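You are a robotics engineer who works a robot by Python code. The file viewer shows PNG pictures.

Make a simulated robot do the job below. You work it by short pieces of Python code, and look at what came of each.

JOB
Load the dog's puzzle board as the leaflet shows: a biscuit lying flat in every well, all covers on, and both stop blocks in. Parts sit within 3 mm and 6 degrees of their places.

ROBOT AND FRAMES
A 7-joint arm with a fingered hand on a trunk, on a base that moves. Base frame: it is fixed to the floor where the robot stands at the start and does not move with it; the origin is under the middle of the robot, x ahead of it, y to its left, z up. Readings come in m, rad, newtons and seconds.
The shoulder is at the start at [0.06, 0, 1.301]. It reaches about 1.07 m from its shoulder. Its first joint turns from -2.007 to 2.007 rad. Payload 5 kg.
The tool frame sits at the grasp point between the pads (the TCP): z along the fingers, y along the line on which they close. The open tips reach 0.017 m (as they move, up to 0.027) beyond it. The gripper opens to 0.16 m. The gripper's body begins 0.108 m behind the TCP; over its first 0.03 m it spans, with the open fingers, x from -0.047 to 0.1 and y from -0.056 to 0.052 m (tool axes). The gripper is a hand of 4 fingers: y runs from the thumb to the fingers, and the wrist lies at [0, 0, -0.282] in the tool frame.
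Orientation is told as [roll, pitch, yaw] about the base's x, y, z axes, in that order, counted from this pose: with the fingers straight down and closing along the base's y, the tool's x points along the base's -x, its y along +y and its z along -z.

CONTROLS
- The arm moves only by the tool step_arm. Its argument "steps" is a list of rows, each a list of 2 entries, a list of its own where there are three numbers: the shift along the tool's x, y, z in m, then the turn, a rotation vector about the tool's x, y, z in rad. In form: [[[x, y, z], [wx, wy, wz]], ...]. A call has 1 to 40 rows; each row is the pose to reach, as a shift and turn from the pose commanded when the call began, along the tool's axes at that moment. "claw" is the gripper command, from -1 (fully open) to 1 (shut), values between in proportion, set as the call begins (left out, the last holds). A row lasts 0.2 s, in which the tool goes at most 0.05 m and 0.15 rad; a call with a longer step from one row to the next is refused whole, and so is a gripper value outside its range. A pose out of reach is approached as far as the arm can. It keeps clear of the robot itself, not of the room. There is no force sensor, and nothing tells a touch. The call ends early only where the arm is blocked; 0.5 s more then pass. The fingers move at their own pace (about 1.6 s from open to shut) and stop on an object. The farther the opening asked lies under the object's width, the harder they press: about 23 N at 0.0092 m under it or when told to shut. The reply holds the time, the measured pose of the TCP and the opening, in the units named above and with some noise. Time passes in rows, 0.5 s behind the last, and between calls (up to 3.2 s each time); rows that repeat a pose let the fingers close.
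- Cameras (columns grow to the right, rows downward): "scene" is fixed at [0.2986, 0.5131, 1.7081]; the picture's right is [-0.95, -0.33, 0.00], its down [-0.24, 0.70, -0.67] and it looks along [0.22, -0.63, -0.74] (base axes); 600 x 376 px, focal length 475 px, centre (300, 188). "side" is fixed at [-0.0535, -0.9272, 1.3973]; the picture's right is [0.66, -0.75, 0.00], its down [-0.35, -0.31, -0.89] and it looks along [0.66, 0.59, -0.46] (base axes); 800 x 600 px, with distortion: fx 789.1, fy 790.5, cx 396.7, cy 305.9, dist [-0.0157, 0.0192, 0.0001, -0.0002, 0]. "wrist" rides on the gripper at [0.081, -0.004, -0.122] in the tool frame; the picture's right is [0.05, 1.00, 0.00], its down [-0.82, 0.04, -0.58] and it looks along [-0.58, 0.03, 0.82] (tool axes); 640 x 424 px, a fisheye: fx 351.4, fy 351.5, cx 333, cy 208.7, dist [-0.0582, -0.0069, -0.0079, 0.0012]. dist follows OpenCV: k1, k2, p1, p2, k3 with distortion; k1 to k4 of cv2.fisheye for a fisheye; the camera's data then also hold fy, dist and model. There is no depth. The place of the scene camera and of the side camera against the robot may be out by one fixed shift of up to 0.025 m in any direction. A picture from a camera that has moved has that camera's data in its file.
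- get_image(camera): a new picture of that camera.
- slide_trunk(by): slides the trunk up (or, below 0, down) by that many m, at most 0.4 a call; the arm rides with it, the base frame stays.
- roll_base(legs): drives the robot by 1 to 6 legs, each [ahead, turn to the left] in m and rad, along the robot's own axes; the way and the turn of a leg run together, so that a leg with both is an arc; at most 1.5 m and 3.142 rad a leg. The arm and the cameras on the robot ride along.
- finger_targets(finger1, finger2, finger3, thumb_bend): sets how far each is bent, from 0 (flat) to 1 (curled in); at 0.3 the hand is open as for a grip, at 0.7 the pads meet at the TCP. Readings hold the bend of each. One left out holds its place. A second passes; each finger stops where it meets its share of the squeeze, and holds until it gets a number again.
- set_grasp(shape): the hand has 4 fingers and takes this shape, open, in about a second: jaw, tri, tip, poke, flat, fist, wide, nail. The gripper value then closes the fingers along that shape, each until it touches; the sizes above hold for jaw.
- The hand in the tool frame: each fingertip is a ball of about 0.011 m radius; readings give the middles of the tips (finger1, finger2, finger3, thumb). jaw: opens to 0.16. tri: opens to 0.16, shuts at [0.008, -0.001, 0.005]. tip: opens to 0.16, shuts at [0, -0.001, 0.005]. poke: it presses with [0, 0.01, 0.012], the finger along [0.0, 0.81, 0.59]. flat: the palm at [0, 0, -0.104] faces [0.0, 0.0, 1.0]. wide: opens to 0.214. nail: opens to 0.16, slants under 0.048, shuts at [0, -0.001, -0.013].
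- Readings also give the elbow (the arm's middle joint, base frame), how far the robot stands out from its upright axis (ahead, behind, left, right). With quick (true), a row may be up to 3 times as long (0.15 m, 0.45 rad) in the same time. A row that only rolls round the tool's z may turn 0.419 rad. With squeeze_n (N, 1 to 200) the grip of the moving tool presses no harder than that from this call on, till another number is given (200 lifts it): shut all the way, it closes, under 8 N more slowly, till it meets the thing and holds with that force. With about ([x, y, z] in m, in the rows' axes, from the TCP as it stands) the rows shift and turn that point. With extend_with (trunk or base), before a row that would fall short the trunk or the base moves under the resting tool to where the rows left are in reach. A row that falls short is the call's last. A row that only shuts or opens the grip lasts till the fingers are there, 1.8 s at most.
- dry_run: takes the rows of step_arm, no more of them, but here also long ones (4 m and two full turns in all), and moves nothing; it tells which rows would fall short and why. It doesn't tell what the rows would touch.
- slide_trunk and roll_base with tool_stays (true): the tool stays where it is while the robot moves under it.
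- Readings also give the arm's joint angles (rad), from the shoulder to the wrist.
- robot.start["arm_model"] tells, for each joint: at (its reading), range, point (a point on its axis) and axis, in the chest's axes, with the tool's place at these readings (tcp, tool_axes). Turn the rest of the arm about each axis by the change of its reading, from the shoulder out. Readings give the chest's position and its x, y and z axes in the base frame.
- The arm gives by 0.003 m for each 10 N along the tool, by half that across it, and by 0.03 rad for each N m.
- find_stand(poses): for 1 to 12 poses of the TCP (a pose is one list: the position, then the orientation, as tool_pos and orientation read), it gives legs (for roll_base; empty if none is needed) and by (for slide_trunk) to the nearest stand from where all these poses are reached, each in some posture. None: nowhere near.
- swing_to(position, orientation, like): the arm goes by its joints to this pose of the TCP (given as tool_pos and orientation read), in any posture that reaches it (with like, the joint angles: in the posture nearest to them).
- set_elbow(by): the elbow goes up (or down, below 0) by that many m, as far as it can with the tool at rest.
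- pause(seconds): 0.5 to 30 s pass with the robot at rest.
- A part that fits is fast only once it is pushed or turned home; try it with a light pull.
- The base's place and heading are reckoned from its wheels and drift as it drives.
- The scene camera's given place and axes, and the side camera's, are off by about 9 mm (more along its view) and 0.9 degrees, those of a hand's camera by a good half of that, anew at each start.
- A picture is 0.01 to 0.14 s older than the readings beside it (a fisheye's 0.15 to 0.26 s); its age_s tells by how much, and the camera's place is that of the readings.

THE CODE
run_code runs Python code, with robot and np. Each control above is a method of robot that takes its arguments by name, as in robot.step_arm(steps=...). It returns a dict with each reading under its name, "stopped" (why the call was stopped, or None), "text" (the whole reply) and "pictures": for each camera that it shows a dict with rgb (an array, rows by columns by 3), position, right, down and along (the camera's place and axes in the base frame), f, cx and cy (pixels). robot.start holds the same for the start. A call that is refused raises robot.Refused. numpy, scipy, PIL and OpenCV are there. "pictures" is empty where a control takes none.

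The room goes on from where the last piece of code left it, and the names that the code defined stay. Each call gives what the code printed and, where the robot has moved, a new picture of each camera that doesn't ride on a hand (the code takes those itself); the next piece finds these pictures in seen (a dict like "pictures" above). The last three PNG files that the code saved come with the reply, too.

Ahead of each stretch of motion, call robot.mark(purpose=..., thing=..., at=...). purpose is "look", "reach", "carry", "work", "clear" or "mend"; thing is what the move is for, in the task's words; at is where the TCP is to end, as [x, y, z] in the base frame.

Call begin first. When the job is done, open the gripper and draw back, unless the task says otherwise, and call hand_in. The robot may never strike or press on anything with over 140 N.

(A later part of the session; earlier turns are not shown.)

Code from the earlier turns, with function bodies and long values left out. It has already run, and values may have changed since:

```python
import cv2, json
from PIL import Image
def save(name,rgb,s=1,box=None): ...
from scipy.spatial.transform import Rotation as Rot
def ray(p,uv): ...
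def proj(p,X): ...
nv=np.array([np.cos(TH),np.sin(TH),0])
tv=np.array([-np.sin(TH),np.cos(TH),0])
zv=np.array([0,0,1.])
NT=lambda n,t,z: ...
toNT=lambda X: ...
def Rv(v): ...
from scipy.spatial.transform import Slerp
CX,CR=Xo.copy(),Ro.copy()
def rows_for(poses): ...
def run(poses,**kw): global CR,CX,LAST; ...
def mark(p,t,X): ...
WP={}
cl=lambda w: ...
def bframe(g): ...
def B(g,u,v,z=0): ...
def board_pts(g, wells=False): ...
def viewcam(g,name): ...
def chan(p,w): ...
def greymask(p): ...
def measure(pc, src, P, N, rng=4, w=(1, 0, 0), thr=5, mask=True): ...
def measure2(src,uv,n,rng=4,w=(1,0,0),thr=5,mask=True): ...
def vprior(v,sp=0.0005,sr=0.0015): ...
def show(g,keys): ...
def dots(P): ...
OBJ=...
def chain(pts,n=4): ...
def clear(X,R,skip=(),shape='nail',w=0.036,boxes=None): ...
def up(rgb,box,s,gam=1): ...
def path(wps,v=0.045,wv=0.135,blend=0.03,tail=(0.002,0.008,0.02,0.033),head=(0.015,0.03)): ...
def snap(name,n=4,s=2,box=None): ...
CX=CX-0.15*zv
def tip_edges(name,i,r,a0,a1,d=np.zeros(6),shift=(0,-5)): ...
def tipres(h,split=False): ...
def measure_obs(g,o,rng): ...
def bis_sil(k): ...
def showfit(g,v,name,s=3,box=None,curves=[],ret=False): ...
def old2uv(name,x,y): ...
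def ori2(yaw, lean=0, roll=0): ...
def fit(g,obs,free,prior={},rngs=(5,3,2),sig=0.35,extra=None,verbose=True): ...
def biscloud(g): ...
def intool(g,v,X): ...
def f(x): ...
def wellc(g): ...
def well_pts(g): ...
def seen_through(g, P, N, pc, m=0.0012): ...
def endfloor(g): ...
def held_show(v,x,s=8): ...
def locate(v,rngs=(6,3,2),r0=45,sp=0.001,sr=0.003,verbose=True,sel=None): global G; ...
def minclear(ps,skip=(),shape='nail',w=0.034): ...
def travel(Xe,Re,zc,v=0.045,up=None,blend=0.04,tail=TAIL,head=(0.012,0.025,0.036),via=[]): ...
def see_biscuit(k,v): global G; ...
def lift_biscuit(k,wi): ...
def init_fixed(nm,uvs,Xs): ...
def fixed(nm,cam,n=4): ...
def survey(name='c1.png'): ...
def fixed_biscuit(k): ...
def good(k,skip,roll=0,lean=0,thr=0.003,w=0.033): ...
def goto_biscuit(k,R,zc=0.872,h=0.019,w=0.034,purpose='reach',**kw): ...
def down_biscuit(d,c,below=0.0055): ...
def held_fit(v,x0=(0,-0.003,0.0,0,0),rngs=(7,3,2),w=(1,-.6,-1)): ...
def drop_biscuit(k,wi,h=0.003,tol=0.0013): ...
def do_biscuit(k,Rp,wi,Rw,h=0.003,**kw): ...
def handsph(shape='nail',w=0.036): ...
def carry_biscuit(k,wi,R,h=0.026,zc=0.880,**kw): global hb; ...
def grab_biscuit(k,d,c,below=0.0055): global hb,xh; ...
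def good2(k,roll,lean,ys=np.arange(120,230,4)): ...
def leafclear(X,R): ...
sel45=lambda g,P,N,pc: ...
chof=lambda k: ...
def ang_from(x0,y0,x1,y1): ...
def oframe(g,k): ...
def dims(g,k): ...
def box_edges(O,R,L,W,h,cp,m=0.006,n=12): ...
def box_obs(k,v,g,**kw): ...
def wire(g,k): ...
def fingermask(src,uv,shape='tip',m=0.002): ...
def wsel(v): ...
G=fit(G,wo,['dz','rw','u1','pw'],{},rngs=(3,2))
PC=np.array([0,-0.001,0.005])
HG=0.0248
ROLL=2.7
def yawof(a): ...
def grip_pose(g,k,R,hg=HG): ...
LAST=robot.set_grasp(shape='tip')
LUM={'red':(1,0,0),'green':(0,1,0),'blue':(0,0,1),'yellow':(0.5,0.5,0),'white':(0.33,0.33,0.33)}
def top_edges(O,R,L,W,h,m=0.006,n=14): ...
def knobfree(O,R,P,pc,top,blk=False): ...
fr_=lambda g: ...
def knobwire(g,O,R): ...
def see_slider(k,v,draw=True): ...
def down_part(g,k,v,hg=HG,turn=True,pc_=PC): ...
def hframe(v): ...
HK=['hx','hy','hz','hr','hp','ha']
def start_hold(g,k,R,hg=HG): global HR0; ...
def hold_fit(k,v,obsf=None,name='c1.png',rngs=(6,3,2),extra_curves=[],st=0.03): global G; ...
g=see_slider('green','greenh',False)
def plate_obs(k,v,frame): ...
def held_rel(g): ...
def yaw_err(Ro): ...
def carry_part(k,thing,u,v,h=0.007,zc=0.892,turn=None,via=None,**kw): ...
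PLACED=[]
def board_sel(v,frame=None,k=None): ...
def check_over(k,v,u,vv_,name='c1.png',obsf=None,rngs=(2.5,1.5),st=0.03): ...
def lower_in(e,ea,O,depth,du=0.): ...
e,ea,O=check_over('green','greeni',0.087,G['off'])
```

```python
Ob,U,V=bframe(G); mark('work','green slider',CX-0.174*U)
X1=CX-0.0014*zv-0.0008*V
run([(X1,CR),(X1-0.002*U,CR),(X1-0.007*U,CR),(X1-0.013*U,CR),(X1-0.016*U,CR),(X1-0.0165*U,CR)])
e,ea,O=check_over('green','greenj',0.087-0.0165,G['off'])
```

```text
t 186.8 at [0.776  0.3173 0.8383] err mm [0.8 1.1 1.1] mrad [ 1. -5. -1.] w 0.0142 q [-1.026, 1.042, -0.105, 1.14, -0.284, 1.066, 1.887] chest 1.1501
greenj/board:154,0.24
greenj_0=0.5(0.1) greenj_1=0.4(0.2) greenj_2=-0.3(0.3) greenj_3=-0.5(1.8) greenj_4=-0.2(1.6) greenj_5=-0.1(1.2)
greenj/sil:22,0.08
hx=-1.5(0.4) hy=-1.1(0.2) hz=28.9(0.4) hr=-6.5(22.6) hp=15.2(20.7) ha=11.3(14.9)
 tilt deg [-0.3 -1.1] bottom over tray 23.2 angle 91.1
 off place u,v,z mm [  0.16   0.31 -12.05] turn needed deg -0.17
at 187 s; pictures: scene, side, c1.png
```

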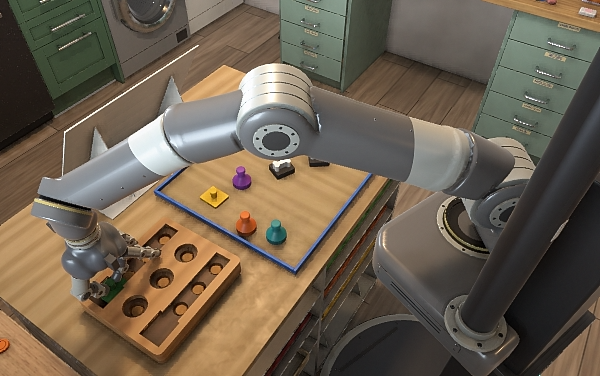

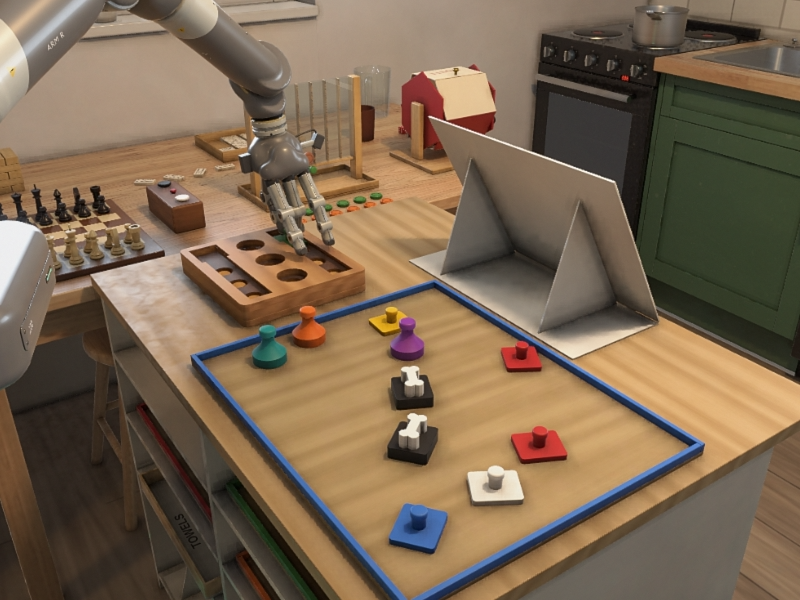

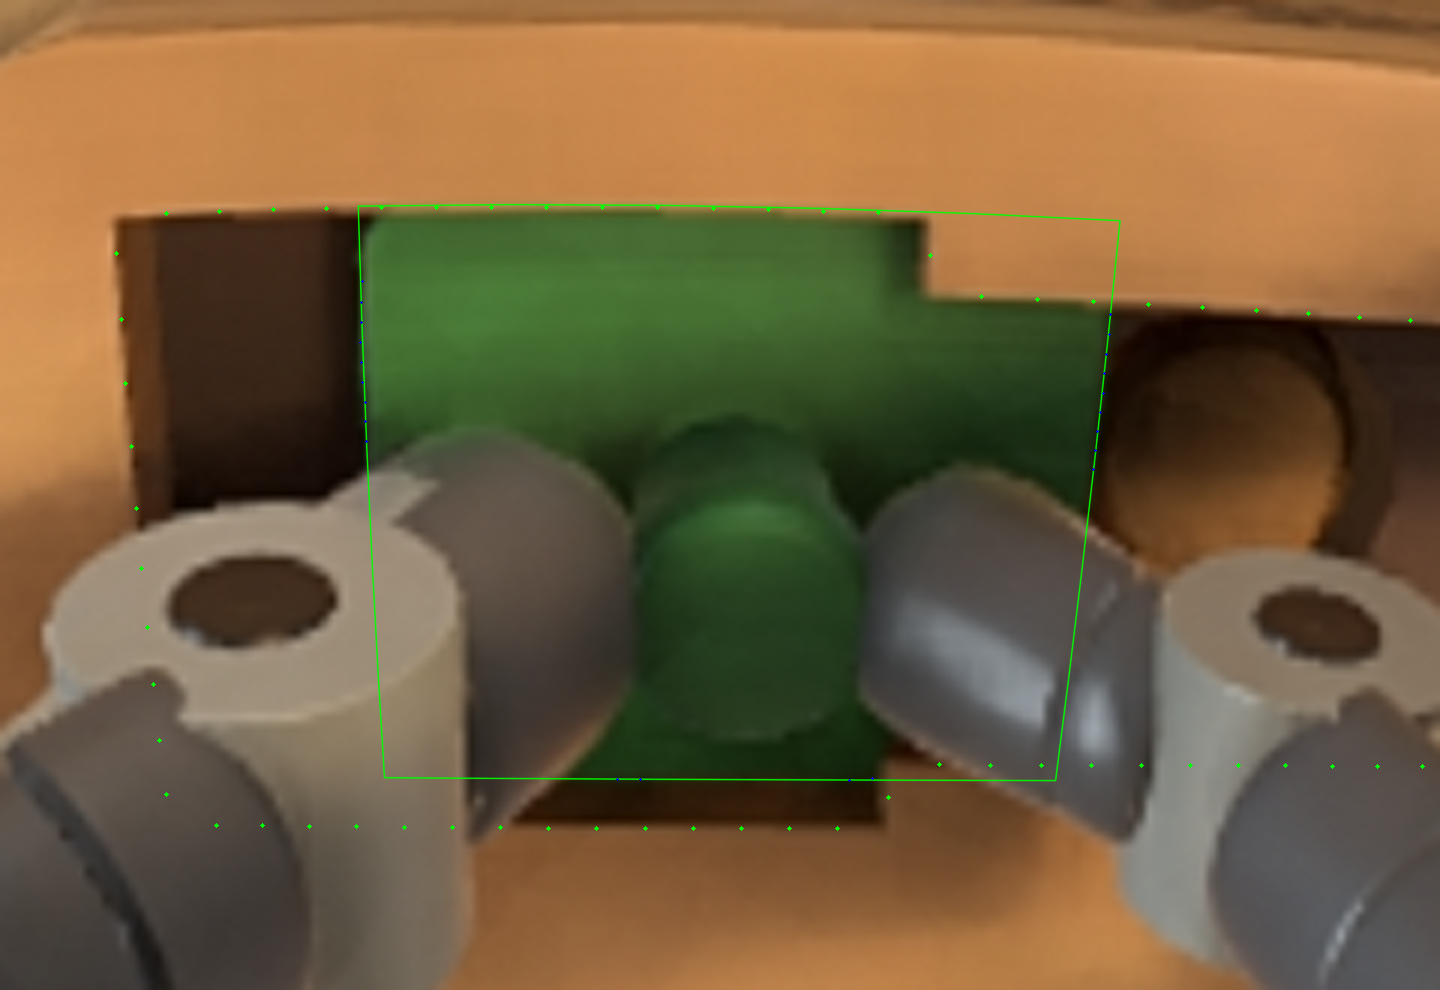

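```python
def slide_to(k,u_now,u_to,dv=0.,dz=0.,first=False):
    Ob,U,V=bframe(G); X0=CX+dv*V+dz*zv; D=u_now-u_to
    ps=[(X0,CR),(X0-0.002*U,CR),(X0-0.007*U,CR)] if first else []; s0=0.007 if first else 0
    st=[]; tail=(0.0005,0.002,0.006,0.012,0.019); head=(0.009,0.015,0.02)
    for N in range(1,60):
        st=np.array([min(0.024,head[i] if i<3 else 1,tail[N-1-i] if N-1-i<5 else 1) for i in range(N)])
        if st.sum()>=D-s0: break
    ps+=[(X0-(s0+s)*U,CR) for s in np.cumsum(st)*(D-s0)/st.sum()]
    run(ps)
slide_to('green',0.087-0.0165+e[0],-0.087,-0.0002)
e,ea,O=check_over('green','greenk',-0.087,G['off'])
```

```text
t 189.5 at [0.7769 0.1575 0.8385] err mm [-0.7 -1.   1.3] mrad [ 1. -4.  2.] w 0.015 q [-0.824, 0.866, -0.099, 1.499, -0.215, 0.826, 1.744] chest 1.1501
greenk/board:173,0.19
greenk_0=0.6(0.2) greenk_1=1.0(0.1) greenk_2=0.2(0.3) greenk_3=0.6(1.7) greenk_4=-1.1(1.3) greenk_5=0.4(1.1)
greenk/sil:17,0.18
hx=-1.9(1.4) hy=-2.1(0.3) hz=28.6(0.6) hr=-7.5(26.9) hp=6.3(27.2) ha=-8.6(20.0)
 tilt deg [-0.3 -0.6] bottom over tray 23.7 angle 90.0
 off place u,v,z mm [  0.59  -0.86 -11.53] turn needed deg 0.9
at 189 s; pictures: scene, side, c1.png
```

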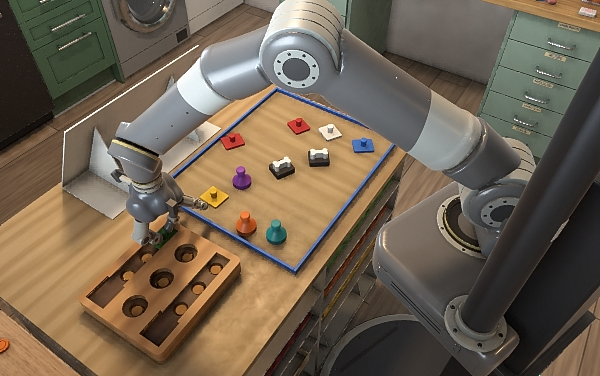

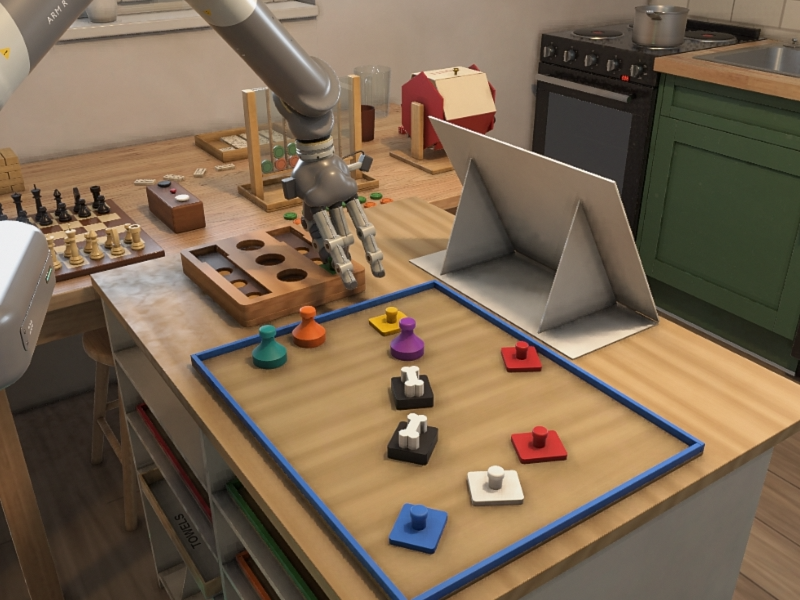

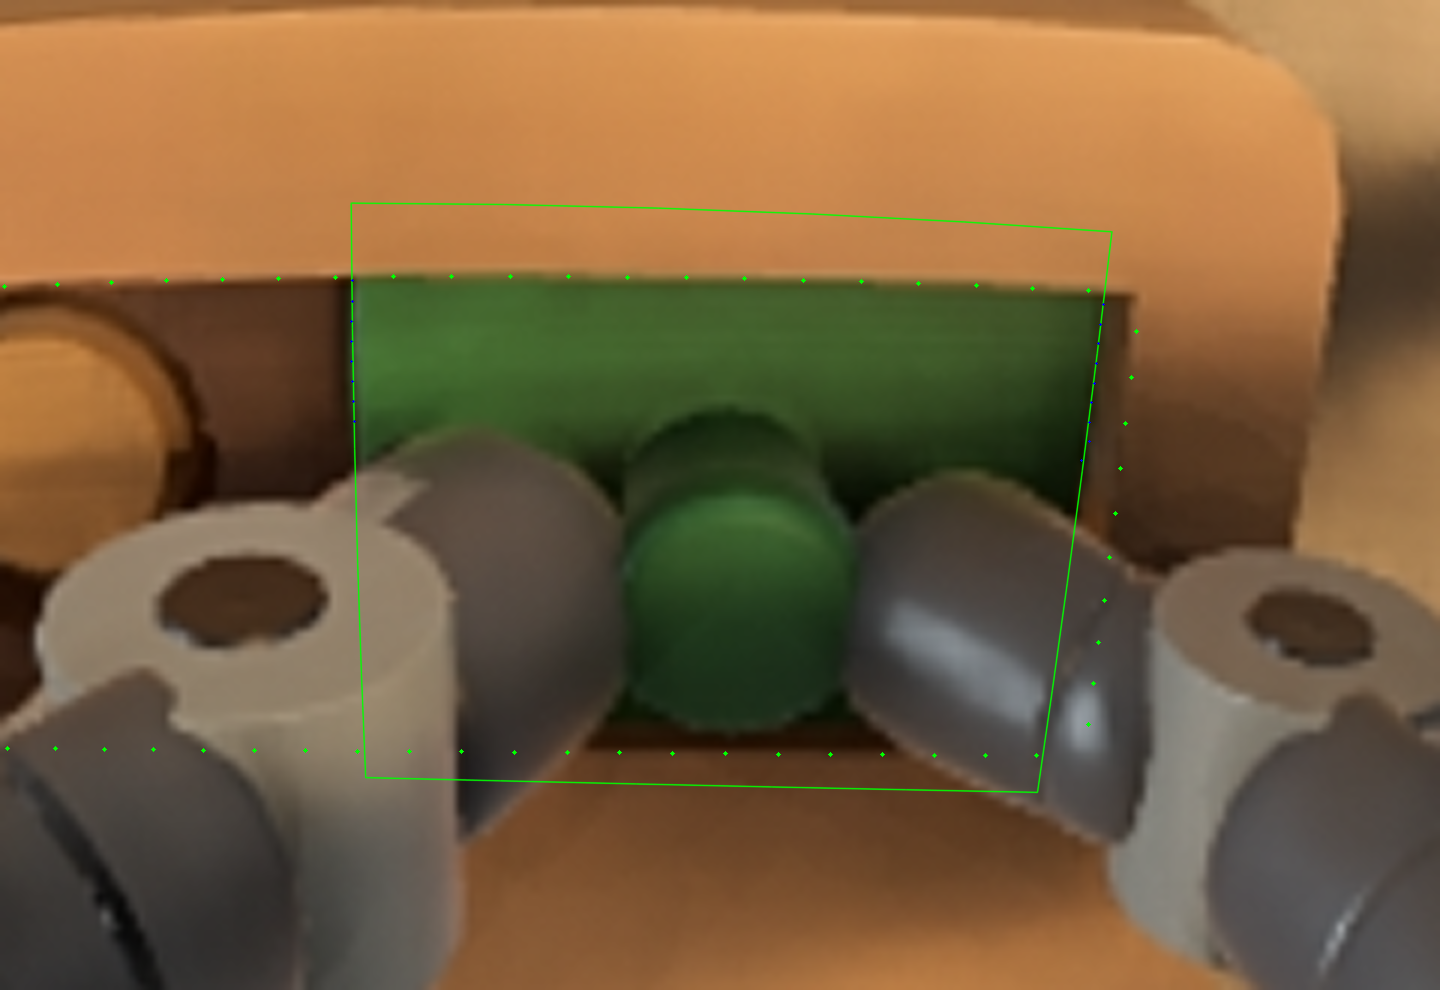

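```python
def release(thing,w=0.026):
    mark('clear',thing,CX+0.05*zv); run([(CX,CR)],claw=cl(w)); print(LAST['fingertips'])
def goto_part(k,thing,R,zc=0.885,hg=HG,h=0.023,via=None,w=0.027,pc_=PC):
    Xg=NT(G[k+'n'],G[k+'t'],G['zt']+hg)-R@pc_; sl=Slerp([0,1],Rot.from_matrix([CR,R]))
    ps=travel(Xg+h*zv,R,zc,via=[(p,sl(s).as_matrix()) for p,s in(via or [])],head=(0.008,0.018,0.03))
    print(len(ps),'rows',minclear(ps[3:],[k],'tip',w),'leaf',min(leafclear(*p) for p in ps),'grip',clear(Xg,R,[k],'tip',w),clear(Xg,R,[k],'tipH',w-0.01),robot.dry_run(steps=rows_for(ps+[(Xg,R)]))['text'][:22])
    mark('reach',thing,Xg); run(ps,**({'claw':cl(w)} if abs(w-LAST['gripper_width'])>0.0035 else {})); snap(k+'h',4,0)
release('green slider'); PLACED.append((-0.087,G['off'],'s')); snap('greeny',3,0); save('c2.png',WP['greeny']['rgb'],4,(170,60,500,270))
goto_part('red2','red slider',ori2(yawof(G['red2a']),5,ROLL),zc=0.88,via=[(NT(0.82,-0.10,0.88),0.7)]); g=see_slider('red2','red2h')
```

```text
t 190.6 at [0.7765 0.1582 0.8377] err mm [-1.1 -0.3  0.5] mrad [ 1. -6. -0.] w 0.025 q [-0.826, 0.869, -0.101, 1.499, -0.215, 0.827, 1.745] chest 1.1501
[[0.03, 0.0953, 0.004], [0.001, 0.022, 0.0062], [-0.0295, 0.1073, -0.0008], [0.0001, -0.0244, 0.0039]]
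17 rows (np.float64(0.02864630064431134), 'box7') leaf 0.03590479605783943 grip (np.float64(0.013509092501354882), 'box0') (np.float64(0.016030306045201587), 'box0') every row is in reach

t 194.2 at [ 0.8739 -0.2122  0.8393] err mm [1.  0.4 0.8] mrad [-0.  4.  1.] w 0.0266 q [-0.321, 1.049, -0.239, 1.154, -0.12, 1.049, 1.588] chest 1.1515
red2h/sil:43,0.15 red2h/far:16,0.32
red2 from map mm/mrad [np.float64(0.2), np.float64(0.9), np.float64(10.2)]
at 194 s; pictures: scene, side, c2.png, c1.png
```

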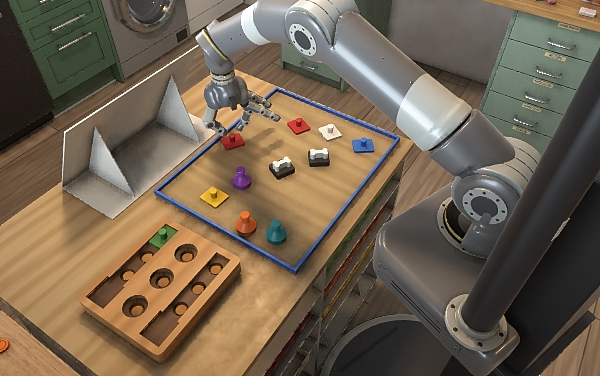

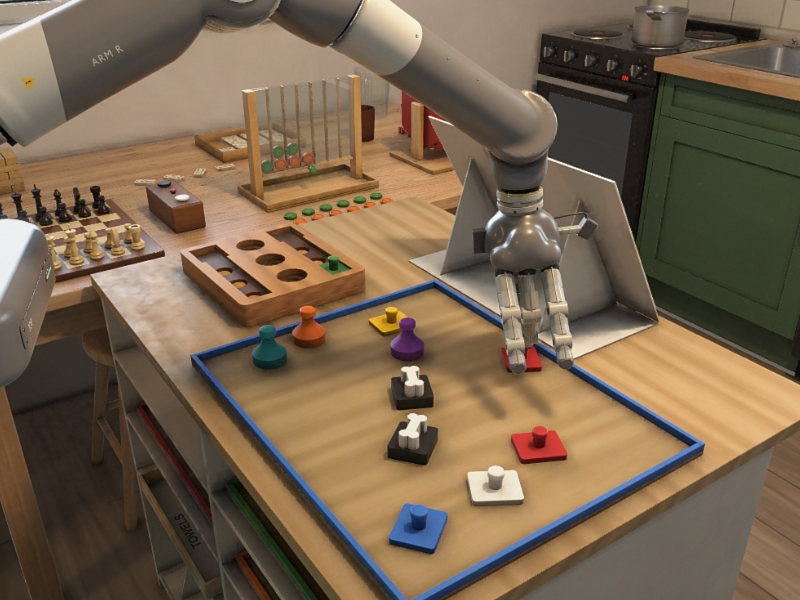

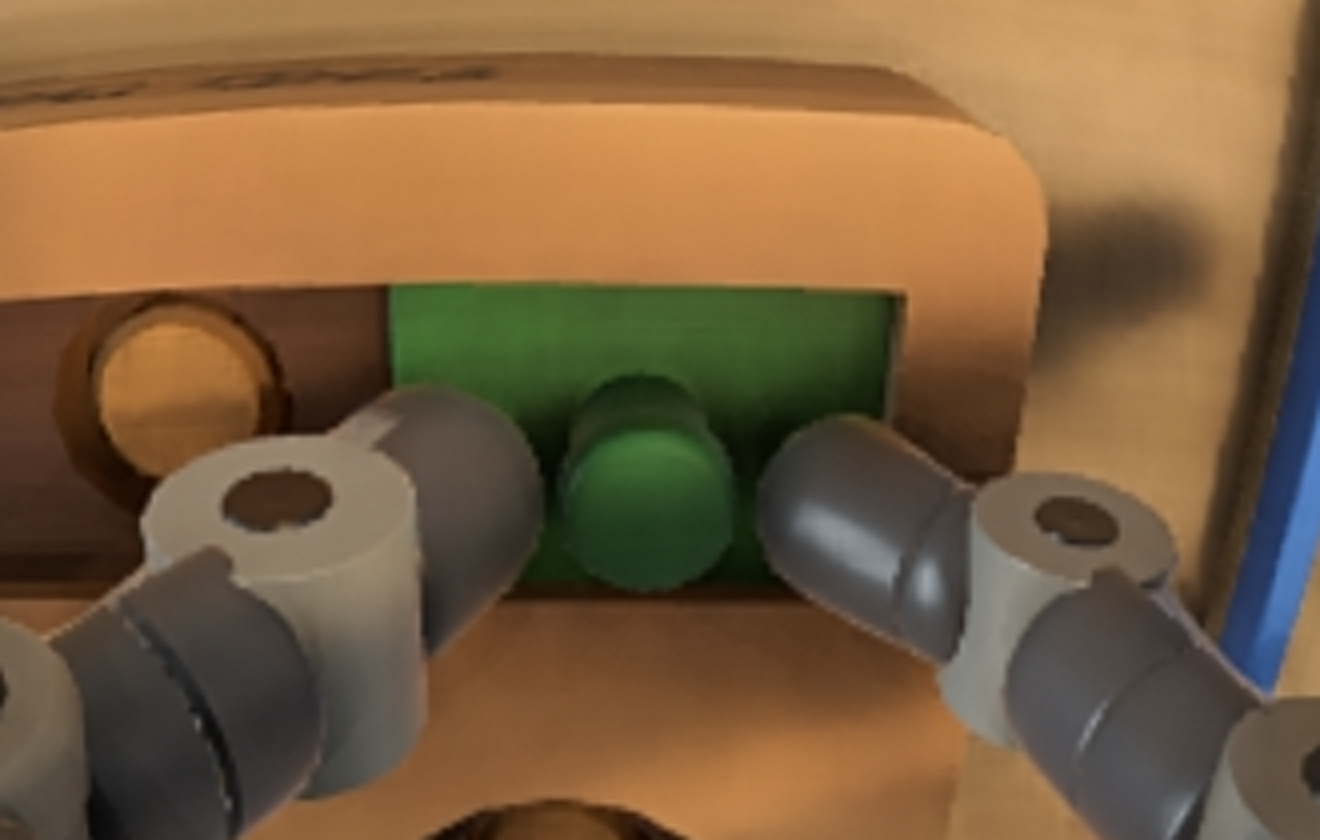

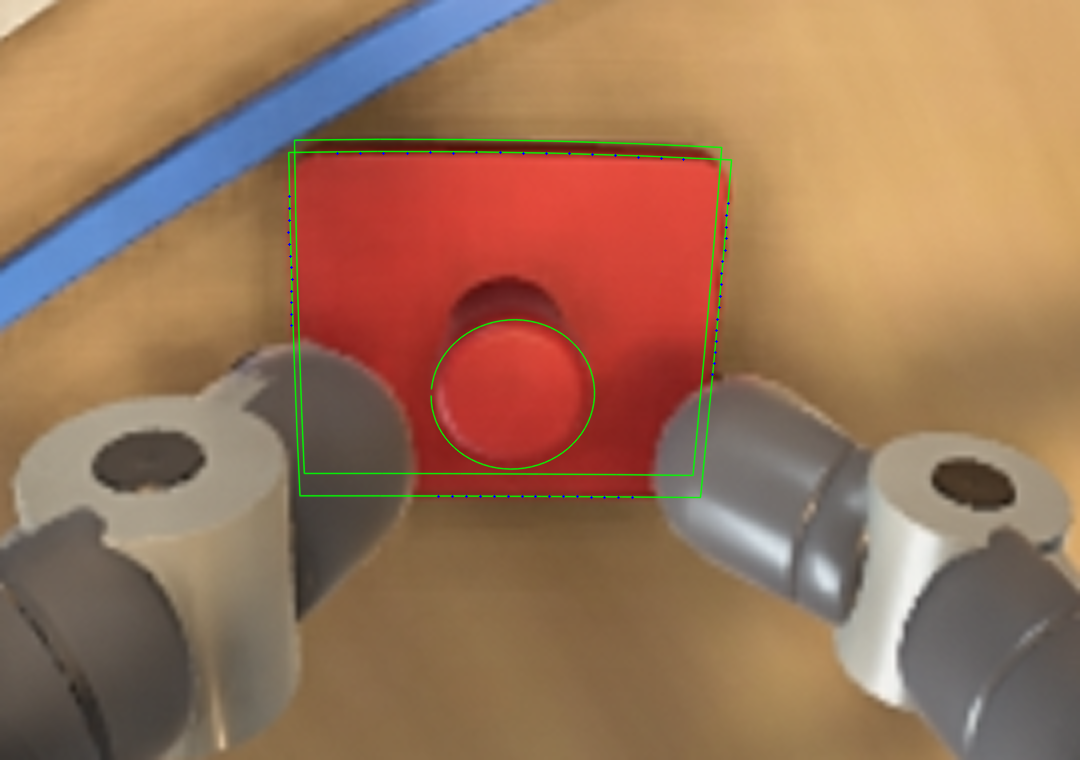

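```python
def placed_slider(k,v,u,vv_):
    locate(v,r0=0,sel=board_sel(v),verbose=False); g=dict(G,pu=u)
    def f(g):
        c=np.linspace(-0.012,0.012,14); O,U,V=bframe(g)
        return np.vstack([B(g,g['pu']+s*g['sL']/2,vv_+c,-g['dz']+g['sh']) for s in(-1,1)]),np.vstack([np.tile(s*U,(14,1)) for s in(-1,1)])
    g=fit(g,[dict(v=v,f=f,n=k,w=chof(k),thr=4,mask=False,pb='x',sel=lambda g,P,N,pc:fingermask(WP[v],proj(pc,P),m=0.001))],['pu'],{},rngs=(5,2),verbose=False); print(k,'rests at u',round(g['pu']*1000,1),'place',u*1000); return g['pu']
placed_slider('green','greeny',-0.087,G['off'])
def grip_slider(k,g):
    down_part(g,k,k+'h'); start_hold(g,k,CR)
    run([(CX,CR)],claw=1,squeeze_n=10); print(LAST['fingertips']); snap(k+'g',3,0); hold_fit(k,k+'g',name=None,rngs=(5,2,1.5)); return 0.011<LAST['gripper_width']<0.018
if grip_slider('red2',g):
    carry_part('red2','red slider',0.087,-G['off'],via=[(NT(0.80,-0.10,0.892),0.25)])
    e,ea,O=check_over('red2','red2w',0.087,-G['off'],rngs=(3,2,1.5))
```

```text
green rests at u -87.3 place -87.0
t 195.2 at [ 0.8739 -0.2117  0.816 ] err mm [1.  0.2 1. ] mrad [-2.  5. -1.] w 0.0266 q [-0.319, 1.087, -0.232, 1.143, -0.106, 1.016, 1.593] chest 1.1515
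t 196.7 at [ 0.8737 -0.2114  0.8158] err mm [0.8 0.4 0.8] mrad [-2.  5. -1.] w 0.0166 q [-0.319, 1.087, -0.232, 1.145, -0.106, 1.014, 1.595] chest 1.1515
[[0.0298, 0.1095, -0.003], [0.0005, 0.0177, 0.005], [-0.03, 0.1096, -0.0029], [0.0004, -0.0186, 0.0044]]
red2g/sil:24,0.19 red2g/far:16,0.17 red2g/bot:4,0.20
hx=-1.8(0.2) hy=-0.6(0.2) hz=28.3(0.3) hr=-4.7(21.6) hp=1.2(8.2) ha=1.3(10.8)
 tilt deg [-0.4  0. ] bottom over tray 1.7 angle 58.9
23 rows, turn 32.0 (np.float64(0.01708285866618463), 'box4') leaf 0.03468400305619057 every row is in reach

t 201.5 at [0.6234 0.3323 0.8561] err mm [-0.3  0.9 -0.2] mrad [4. 2. 2.] w 0.0163 q [-1.215, 0.775, -0.11, 1.635, -0.234, 0.817, 2.129] chest 1.1517
[[0.0302, 0.1002, 0.003], [0.0005, 0.0177, 0.005], [-0.03, 0.0995, 0.002], [0.0004, -0.0186, 0.0044]]
red2w/board:127,0.25
red2w_0=-0.1(0.1) red2w_1=0.7(0.1) red2w_2=0.9(0.4) red2w_3=0.2(2.0) red2w_4=-0.1(2.5) red2w_5=0.2(1.0)
red2w/sil:24,0.14 red2w/far:16,0.31 red2w/bot:16,0.51
hx=-1.4(0.2) hy=-0.3(0.2) hz=28.4(0.3) hr=-23.3(21.7) hp=3.6(8.2) ha=5.1(10.3)
 tilt deg [-1.2 -0.1] bottom over tray 43.0 angle 91.1
 off place u,v,z mm [ 0.88 -0.01  7.72] turn needed deg -0.21
at 202 s; pictures: scene, side, c1.png
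```

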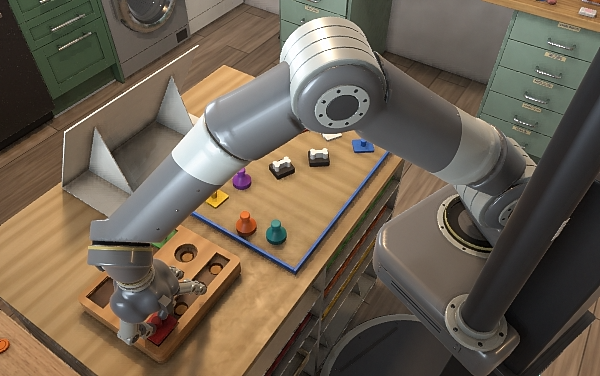

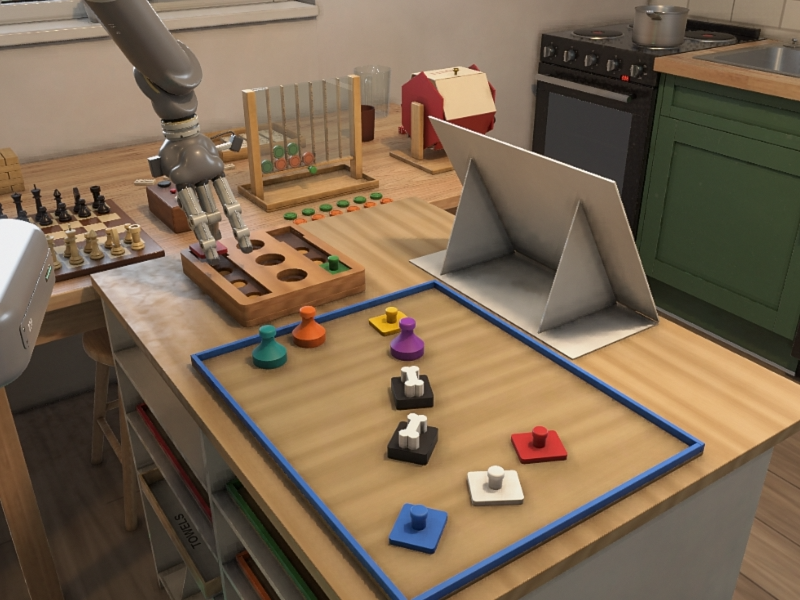

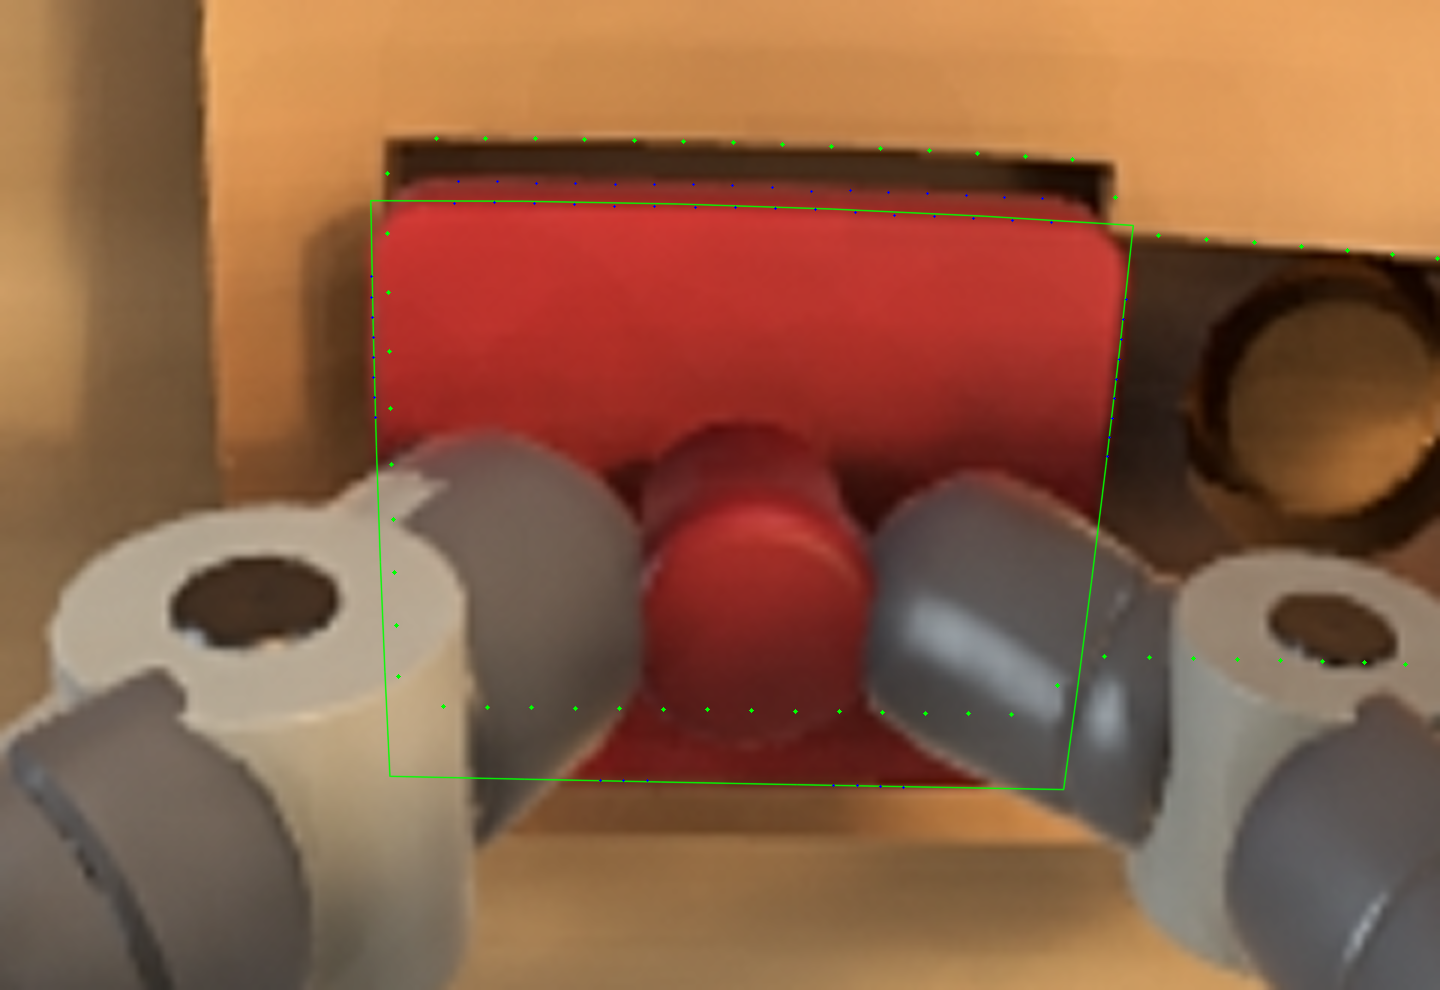

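```python
import inspect
k='red2'
lower_in(e,ea,O,G['dz']+0.0005,du=0.0002)
e,ea,O=check_over(k,'red2i',0.087,-G['off'])
```

```text
t 203.1 at [0.6236 0.3312 0.838 ] err mm [-0.2  0.5  2.9] mrad [ 5. -2.  4.] w 0.0165 q [-1.213, 0.806, -0.11, 1.635, -0.22, 0.777, 2.14] chest 1.1518
red2i/board:115,0.24
red2i_0=0.2(0.1) red2i_1=0.1(0.1) red2i_2=0.6(0.3) red2i_3=0.5(1.6) red2i_4=-0.0(2.3) red2i_5=2.5(1.1)
red2i/sil:24,0.13
hx=-2.0(0.4) hy=-0.2(0.2) hz=28.8(0.4) hr=-15.2(22.3) hp=4.6(20.5) ha=12.1(15.7)
 tilt deg [-0.7 -0.3] bottom over tray 22.9 angle 91.6
 off place u,v,z mm [ -0.78   0.17 -12.34] turn needed deg -0.68
at 203 s; pictures: scene, side, c1.png
```

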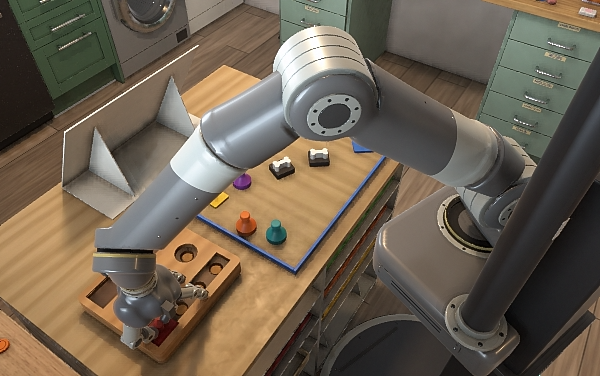

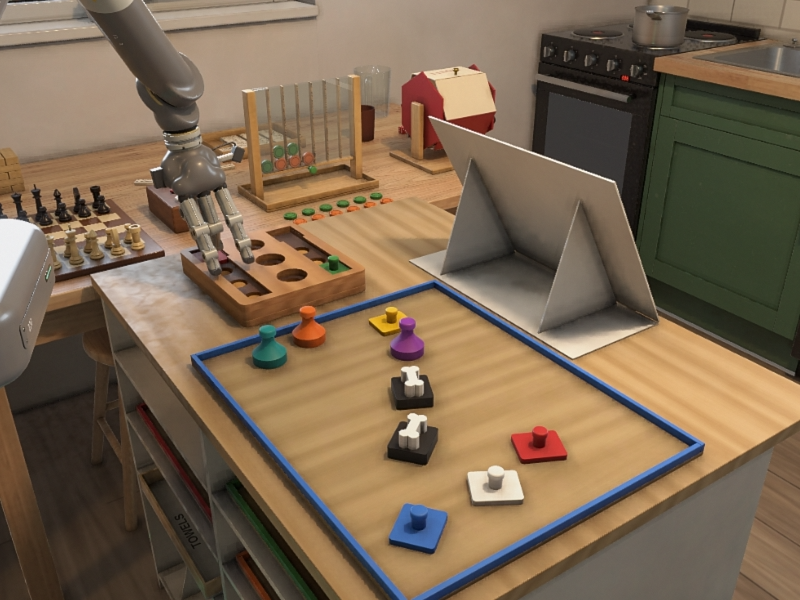

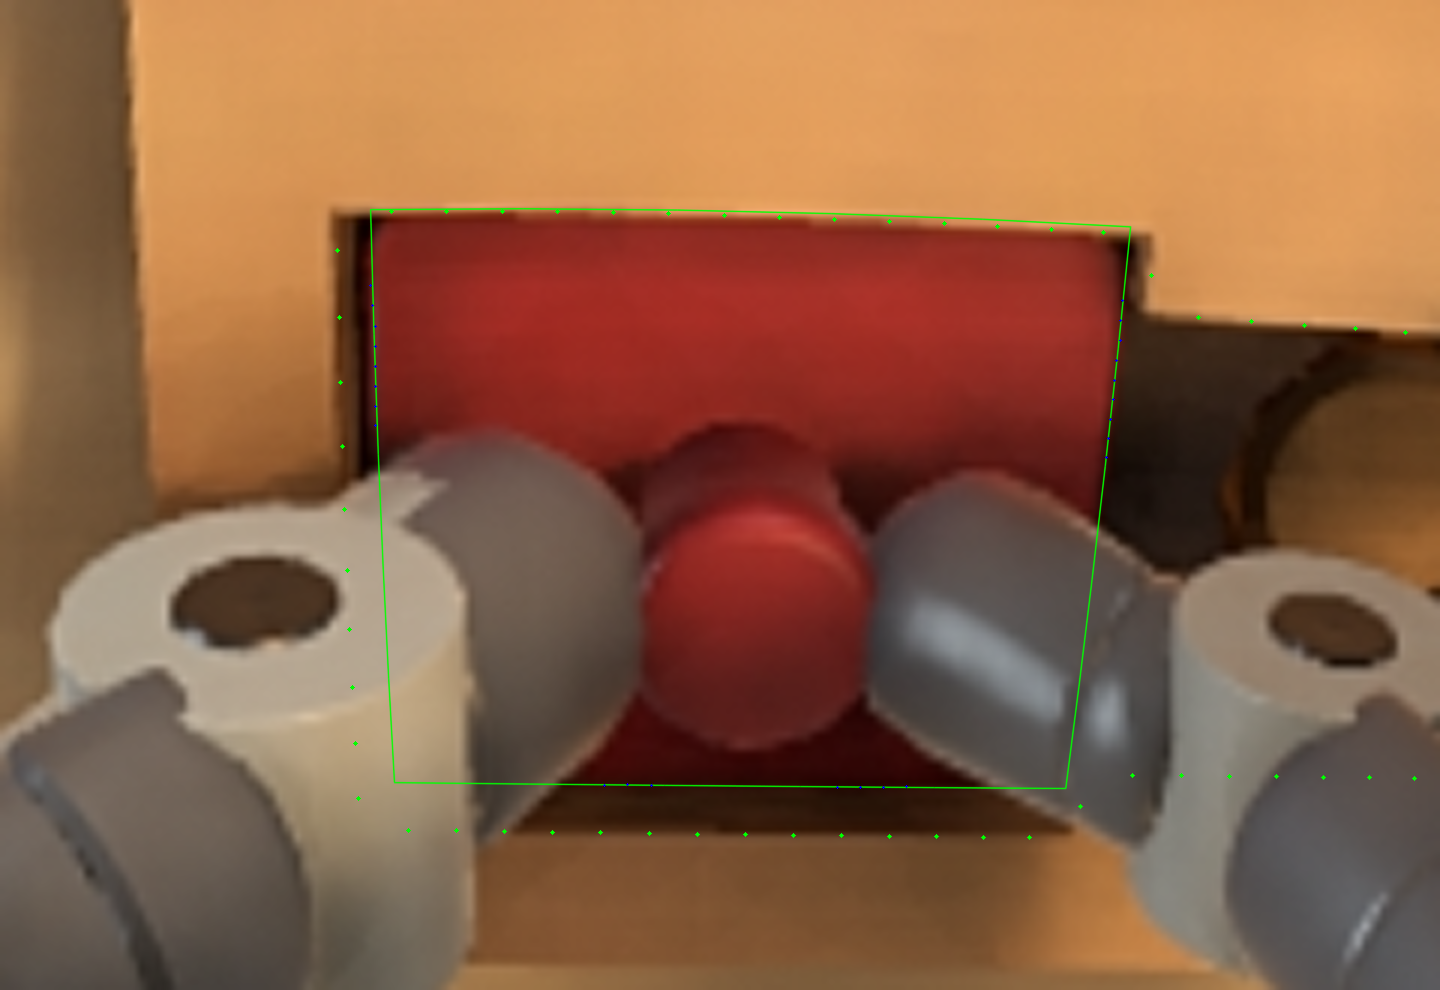

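```python
print((toNT(WP['red2i']['Xb']-CX)*1000).round(1))
mark('work','red slider',CX-0.174*bframe(G)[1])
slide_to('red2',0.087+e[0],-0.087,dv=-e[1],dz=0.0006,first=True)
e,ea,O=check_over(k,'red2k',-0.087,-G['off'])
print((toNT(WP['red2k']['Xb']-CX)*1000).round(1))
```

```text
[0.1 0.1 1.7]
t 206.1 at [0.6267 0.159  0.8381] err mm [0.3 1.5 2.4] mrad [ 1.  0. -1.] w 0.0167 q [-0.963, 0.635, -0.108, 1.993, -0.178, 0.538, 1.974] chest 1.1511
red2k/board:142,0.26
red2k_0=0.6(0.1) red2k_1=6.4(0.1) red2k_2=0.6(0.3) red2k_3=-2.1(1.5) red2k_4=-2.0(2.0) red2k_5=-17.7(0.8)
red2k/sil:18,0.16
hx=-1.9(1.3) hy=-1.4(0.2) hz=27.7(0.5) hr=-8.1(26.9) hp=7.1(26.9) ha=20.9(16.6)
 tilt deg [-0.5 -0.5] bottom over tray 24.4 angle 90.8
 off place u,v,z mm [  8.09  -1.05 -10.84] turn needed deg 0.09
[-0.   0.9  1.6]
at 206 s; pictures: scene, side, c1.png
```

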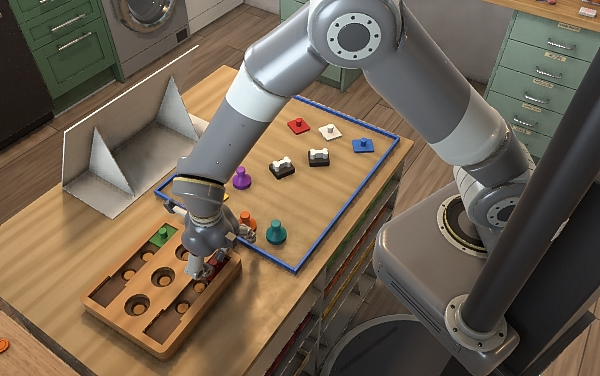

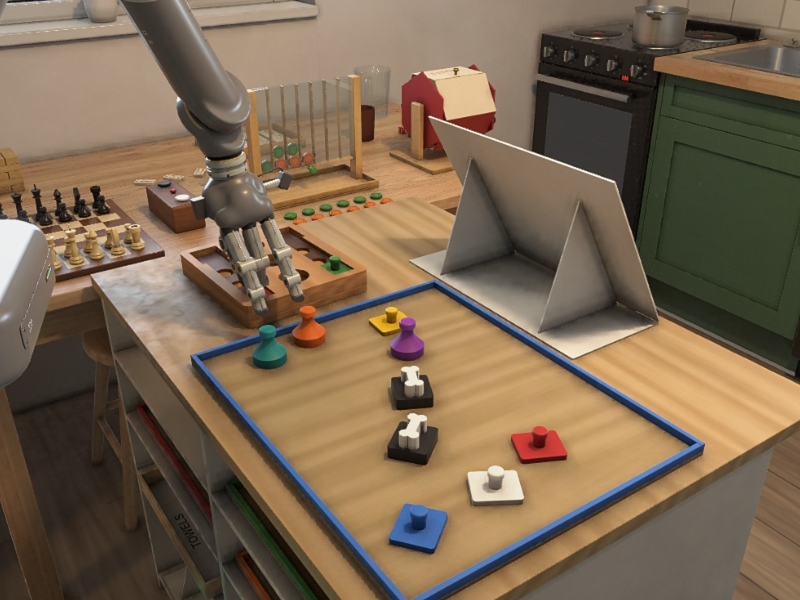

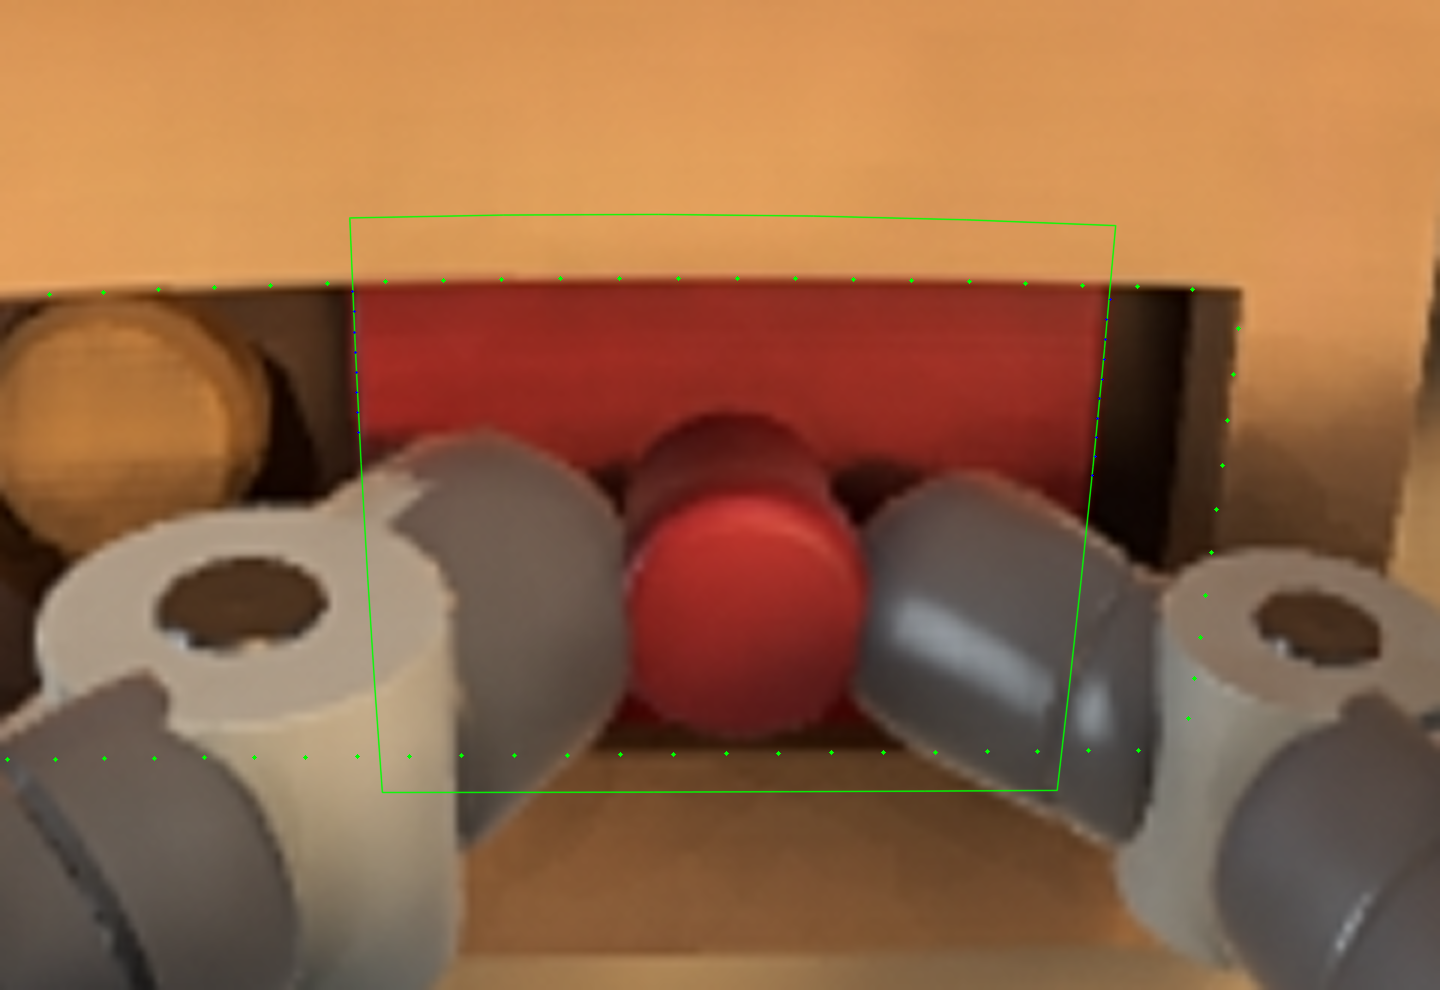

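```python
print([k_ for k_ in WP.keys()])
print({k_:round(float(v_),4) for k_,v_ in G.items() if not k_.startswith('_') and not any(k_.endswith('_%d'%i) for i in range(6)) and np.isscalar(v_)})
```

```text
['over', 'leaf', 'leaf2', 'a1', 'a1b', 'a2', 'a3', 'a4', 'a5', 'a6', 'a7', 'a8', 'a9', 'c1', 'c2', 'c3', 'c4', 'c5', 'c6', 'c7', 'b9h', 'd1', 'd2', 'b9w', 'S1', 'D1', 'Dn', 'Sn', 'b6h', 'd3', 'b6w', 'b6x', 'b6y', 'b7h', 'b7g', 'b7w', 'b7x', 'b7y', 'b9g', 'b9x', 'b9y', 'b4h', 'b4g', 'b4w', 'b4x', 'b4y', 'b5h', 'b5g', 'b5w', 'b5x', 'b5y', 'b1h', 'b1g', 'b1w', 'b1x', 'b1y', 'b2h', 'b2g', 'b2w', 'b2x', 'b2y', 'b3h', 'b3g', 'b3w', 'b3x', 'b3y', 'b9far', 'greenh', 'greeng', 'greenl', 'greenw', 'greeni', 'greenj', 'greenk', 'greeny', 'red2h', 'red2g', 'red2w', 'red2i', 'red2k']
{'cn': 0.7017, 'ct': 0.2449, 'zb': 0.8209, 'yaw': 0.0164, 'Lh': 0.1169, 'Le': 0.0597, 'we': 0.0261, 'wl': 0.0199, 'off': 0.0758, 'ps': 0.0779, 'rs': 0.0258, 'dz': 0.0129, 'rw': 0.0159, 'pw': 0.058, 'u1': -0.0871, 'zk': 0.796, 'rk': 0.0124, 'tx': 0.0, 'ty': 0.0, 'b1n': 0.8719, 'b1t': -0.0332, 'b2n': 0.8652, 'b2t': -0.2927, 'b3n': 0.8918, 'b3t': -0.3685, 'b4n': 0.6502, 'b4t': -0.0917, 'b5n': 0.5933, 'b5t': -0.1571, 'b6n': 0.5455, 'b6t': -0.1045, 'b7n': 0.5356, 'b7t': -0.1613, 'b8n': 0.5488, 'b8t': -0.2259, 'b9n': 0.5329, 'b9t': -0.307, 'm0': -0.0026, 'm1': -0.0005, 'm2': -0.0013, 'm3': -0.0029, 'm4': 0.0027, 'm5': 0.0017, 'hk': 0.0102, 'b4xn': 0.5999, 'b4xt': -0.1038, 'b4yn': 0.6014, 'b4yt': -0.104, 'pbk': 0.0009, 'pbb': 0.0001, 'pbS1': 0.0003, 'pbD1': 0.0002, 'sL': 0.0571, 'sW': 0.0498, 'sh': 0.007, 'kL': 0.0564, 'kW': 0.0505, 'kh': 0.0146, 'zt': 0.7857, 'sK': 0.0285, 'sr': 0.0098, 'kK': 0.036, 'yellown': 0.7801, 'yellowt': -0.0179, 'yellowa': -0.0835, 'red2n': 0.8736, 'red2t': -0.2121, 'red2a': 1.0169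, 'greenn': 0.8622, 'greent': -0.446, 'greena': 0.9846, 'red1n': 0.7537, 'red1t': -0.3754, 'red1a': -0.4581, 'whiten': 0.6614, 'whitet': -0.4014, 'whitea': -0.5436, 'bluen': 0.5507, 'bluet': -0.4052, 'bluea': 0.6806, 'blk1n': 0.6911, 'blk1t': -0.1957, 'blk1a': 1.1164, 'blk2n': 0.6288, 'blk2t': -0.2857, 'blk2a': 0.6565, 'pbs': -0.0004, 'pbx': 0.0, 'sb': 0.0003, 'hx': -0.0019, 'hy': -0.0014, 'hz': 0.0277, 'hr': -0.0081, 'hp': 0.0071, 'ha': 0.0209, 'hg': 0.0248}
at 206 s; pictures: none, as the robot has not moved
```

```python
cd=fixed('Dm','side',6); cs=fixed('Sm','scene',6)
def crop(im,box,s): return cv2.resize(im[box[1]:box[3],box[0]:box[2]],None,fx=s,fy=s,interpolation=cv2.INTER_CUBIC)
bx=(170,215,390,335); a=crop(WP['D1']['rgb'],bx,4); b=crop(WP['Dm']['rgb'],bx,4)
d=np.clip(128+2*(b.astype(int)-a),0,255).astype(np.uint8)
bx=(70,210,250,370); a2=crop(WP['S1']['rgb'],bx,3); b2=crop(WP['Sm']['rgb'],bx,3); d2=np.clip(128+2*(b2.astype(int)-a2),0,255).astype(np.uint8)
Image.fromarray(np.vstack([np.hstack([a,a2]),np.hstack([b,b2]),np.hstack([d,d2])])).save('c1.png')
Image.fromarray(crop(WP['red2k']['rgb'],(0,0,640,424),2)).save('c2.png')
```

```text
at 206 s; pictures: c1.png, c2.png
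```

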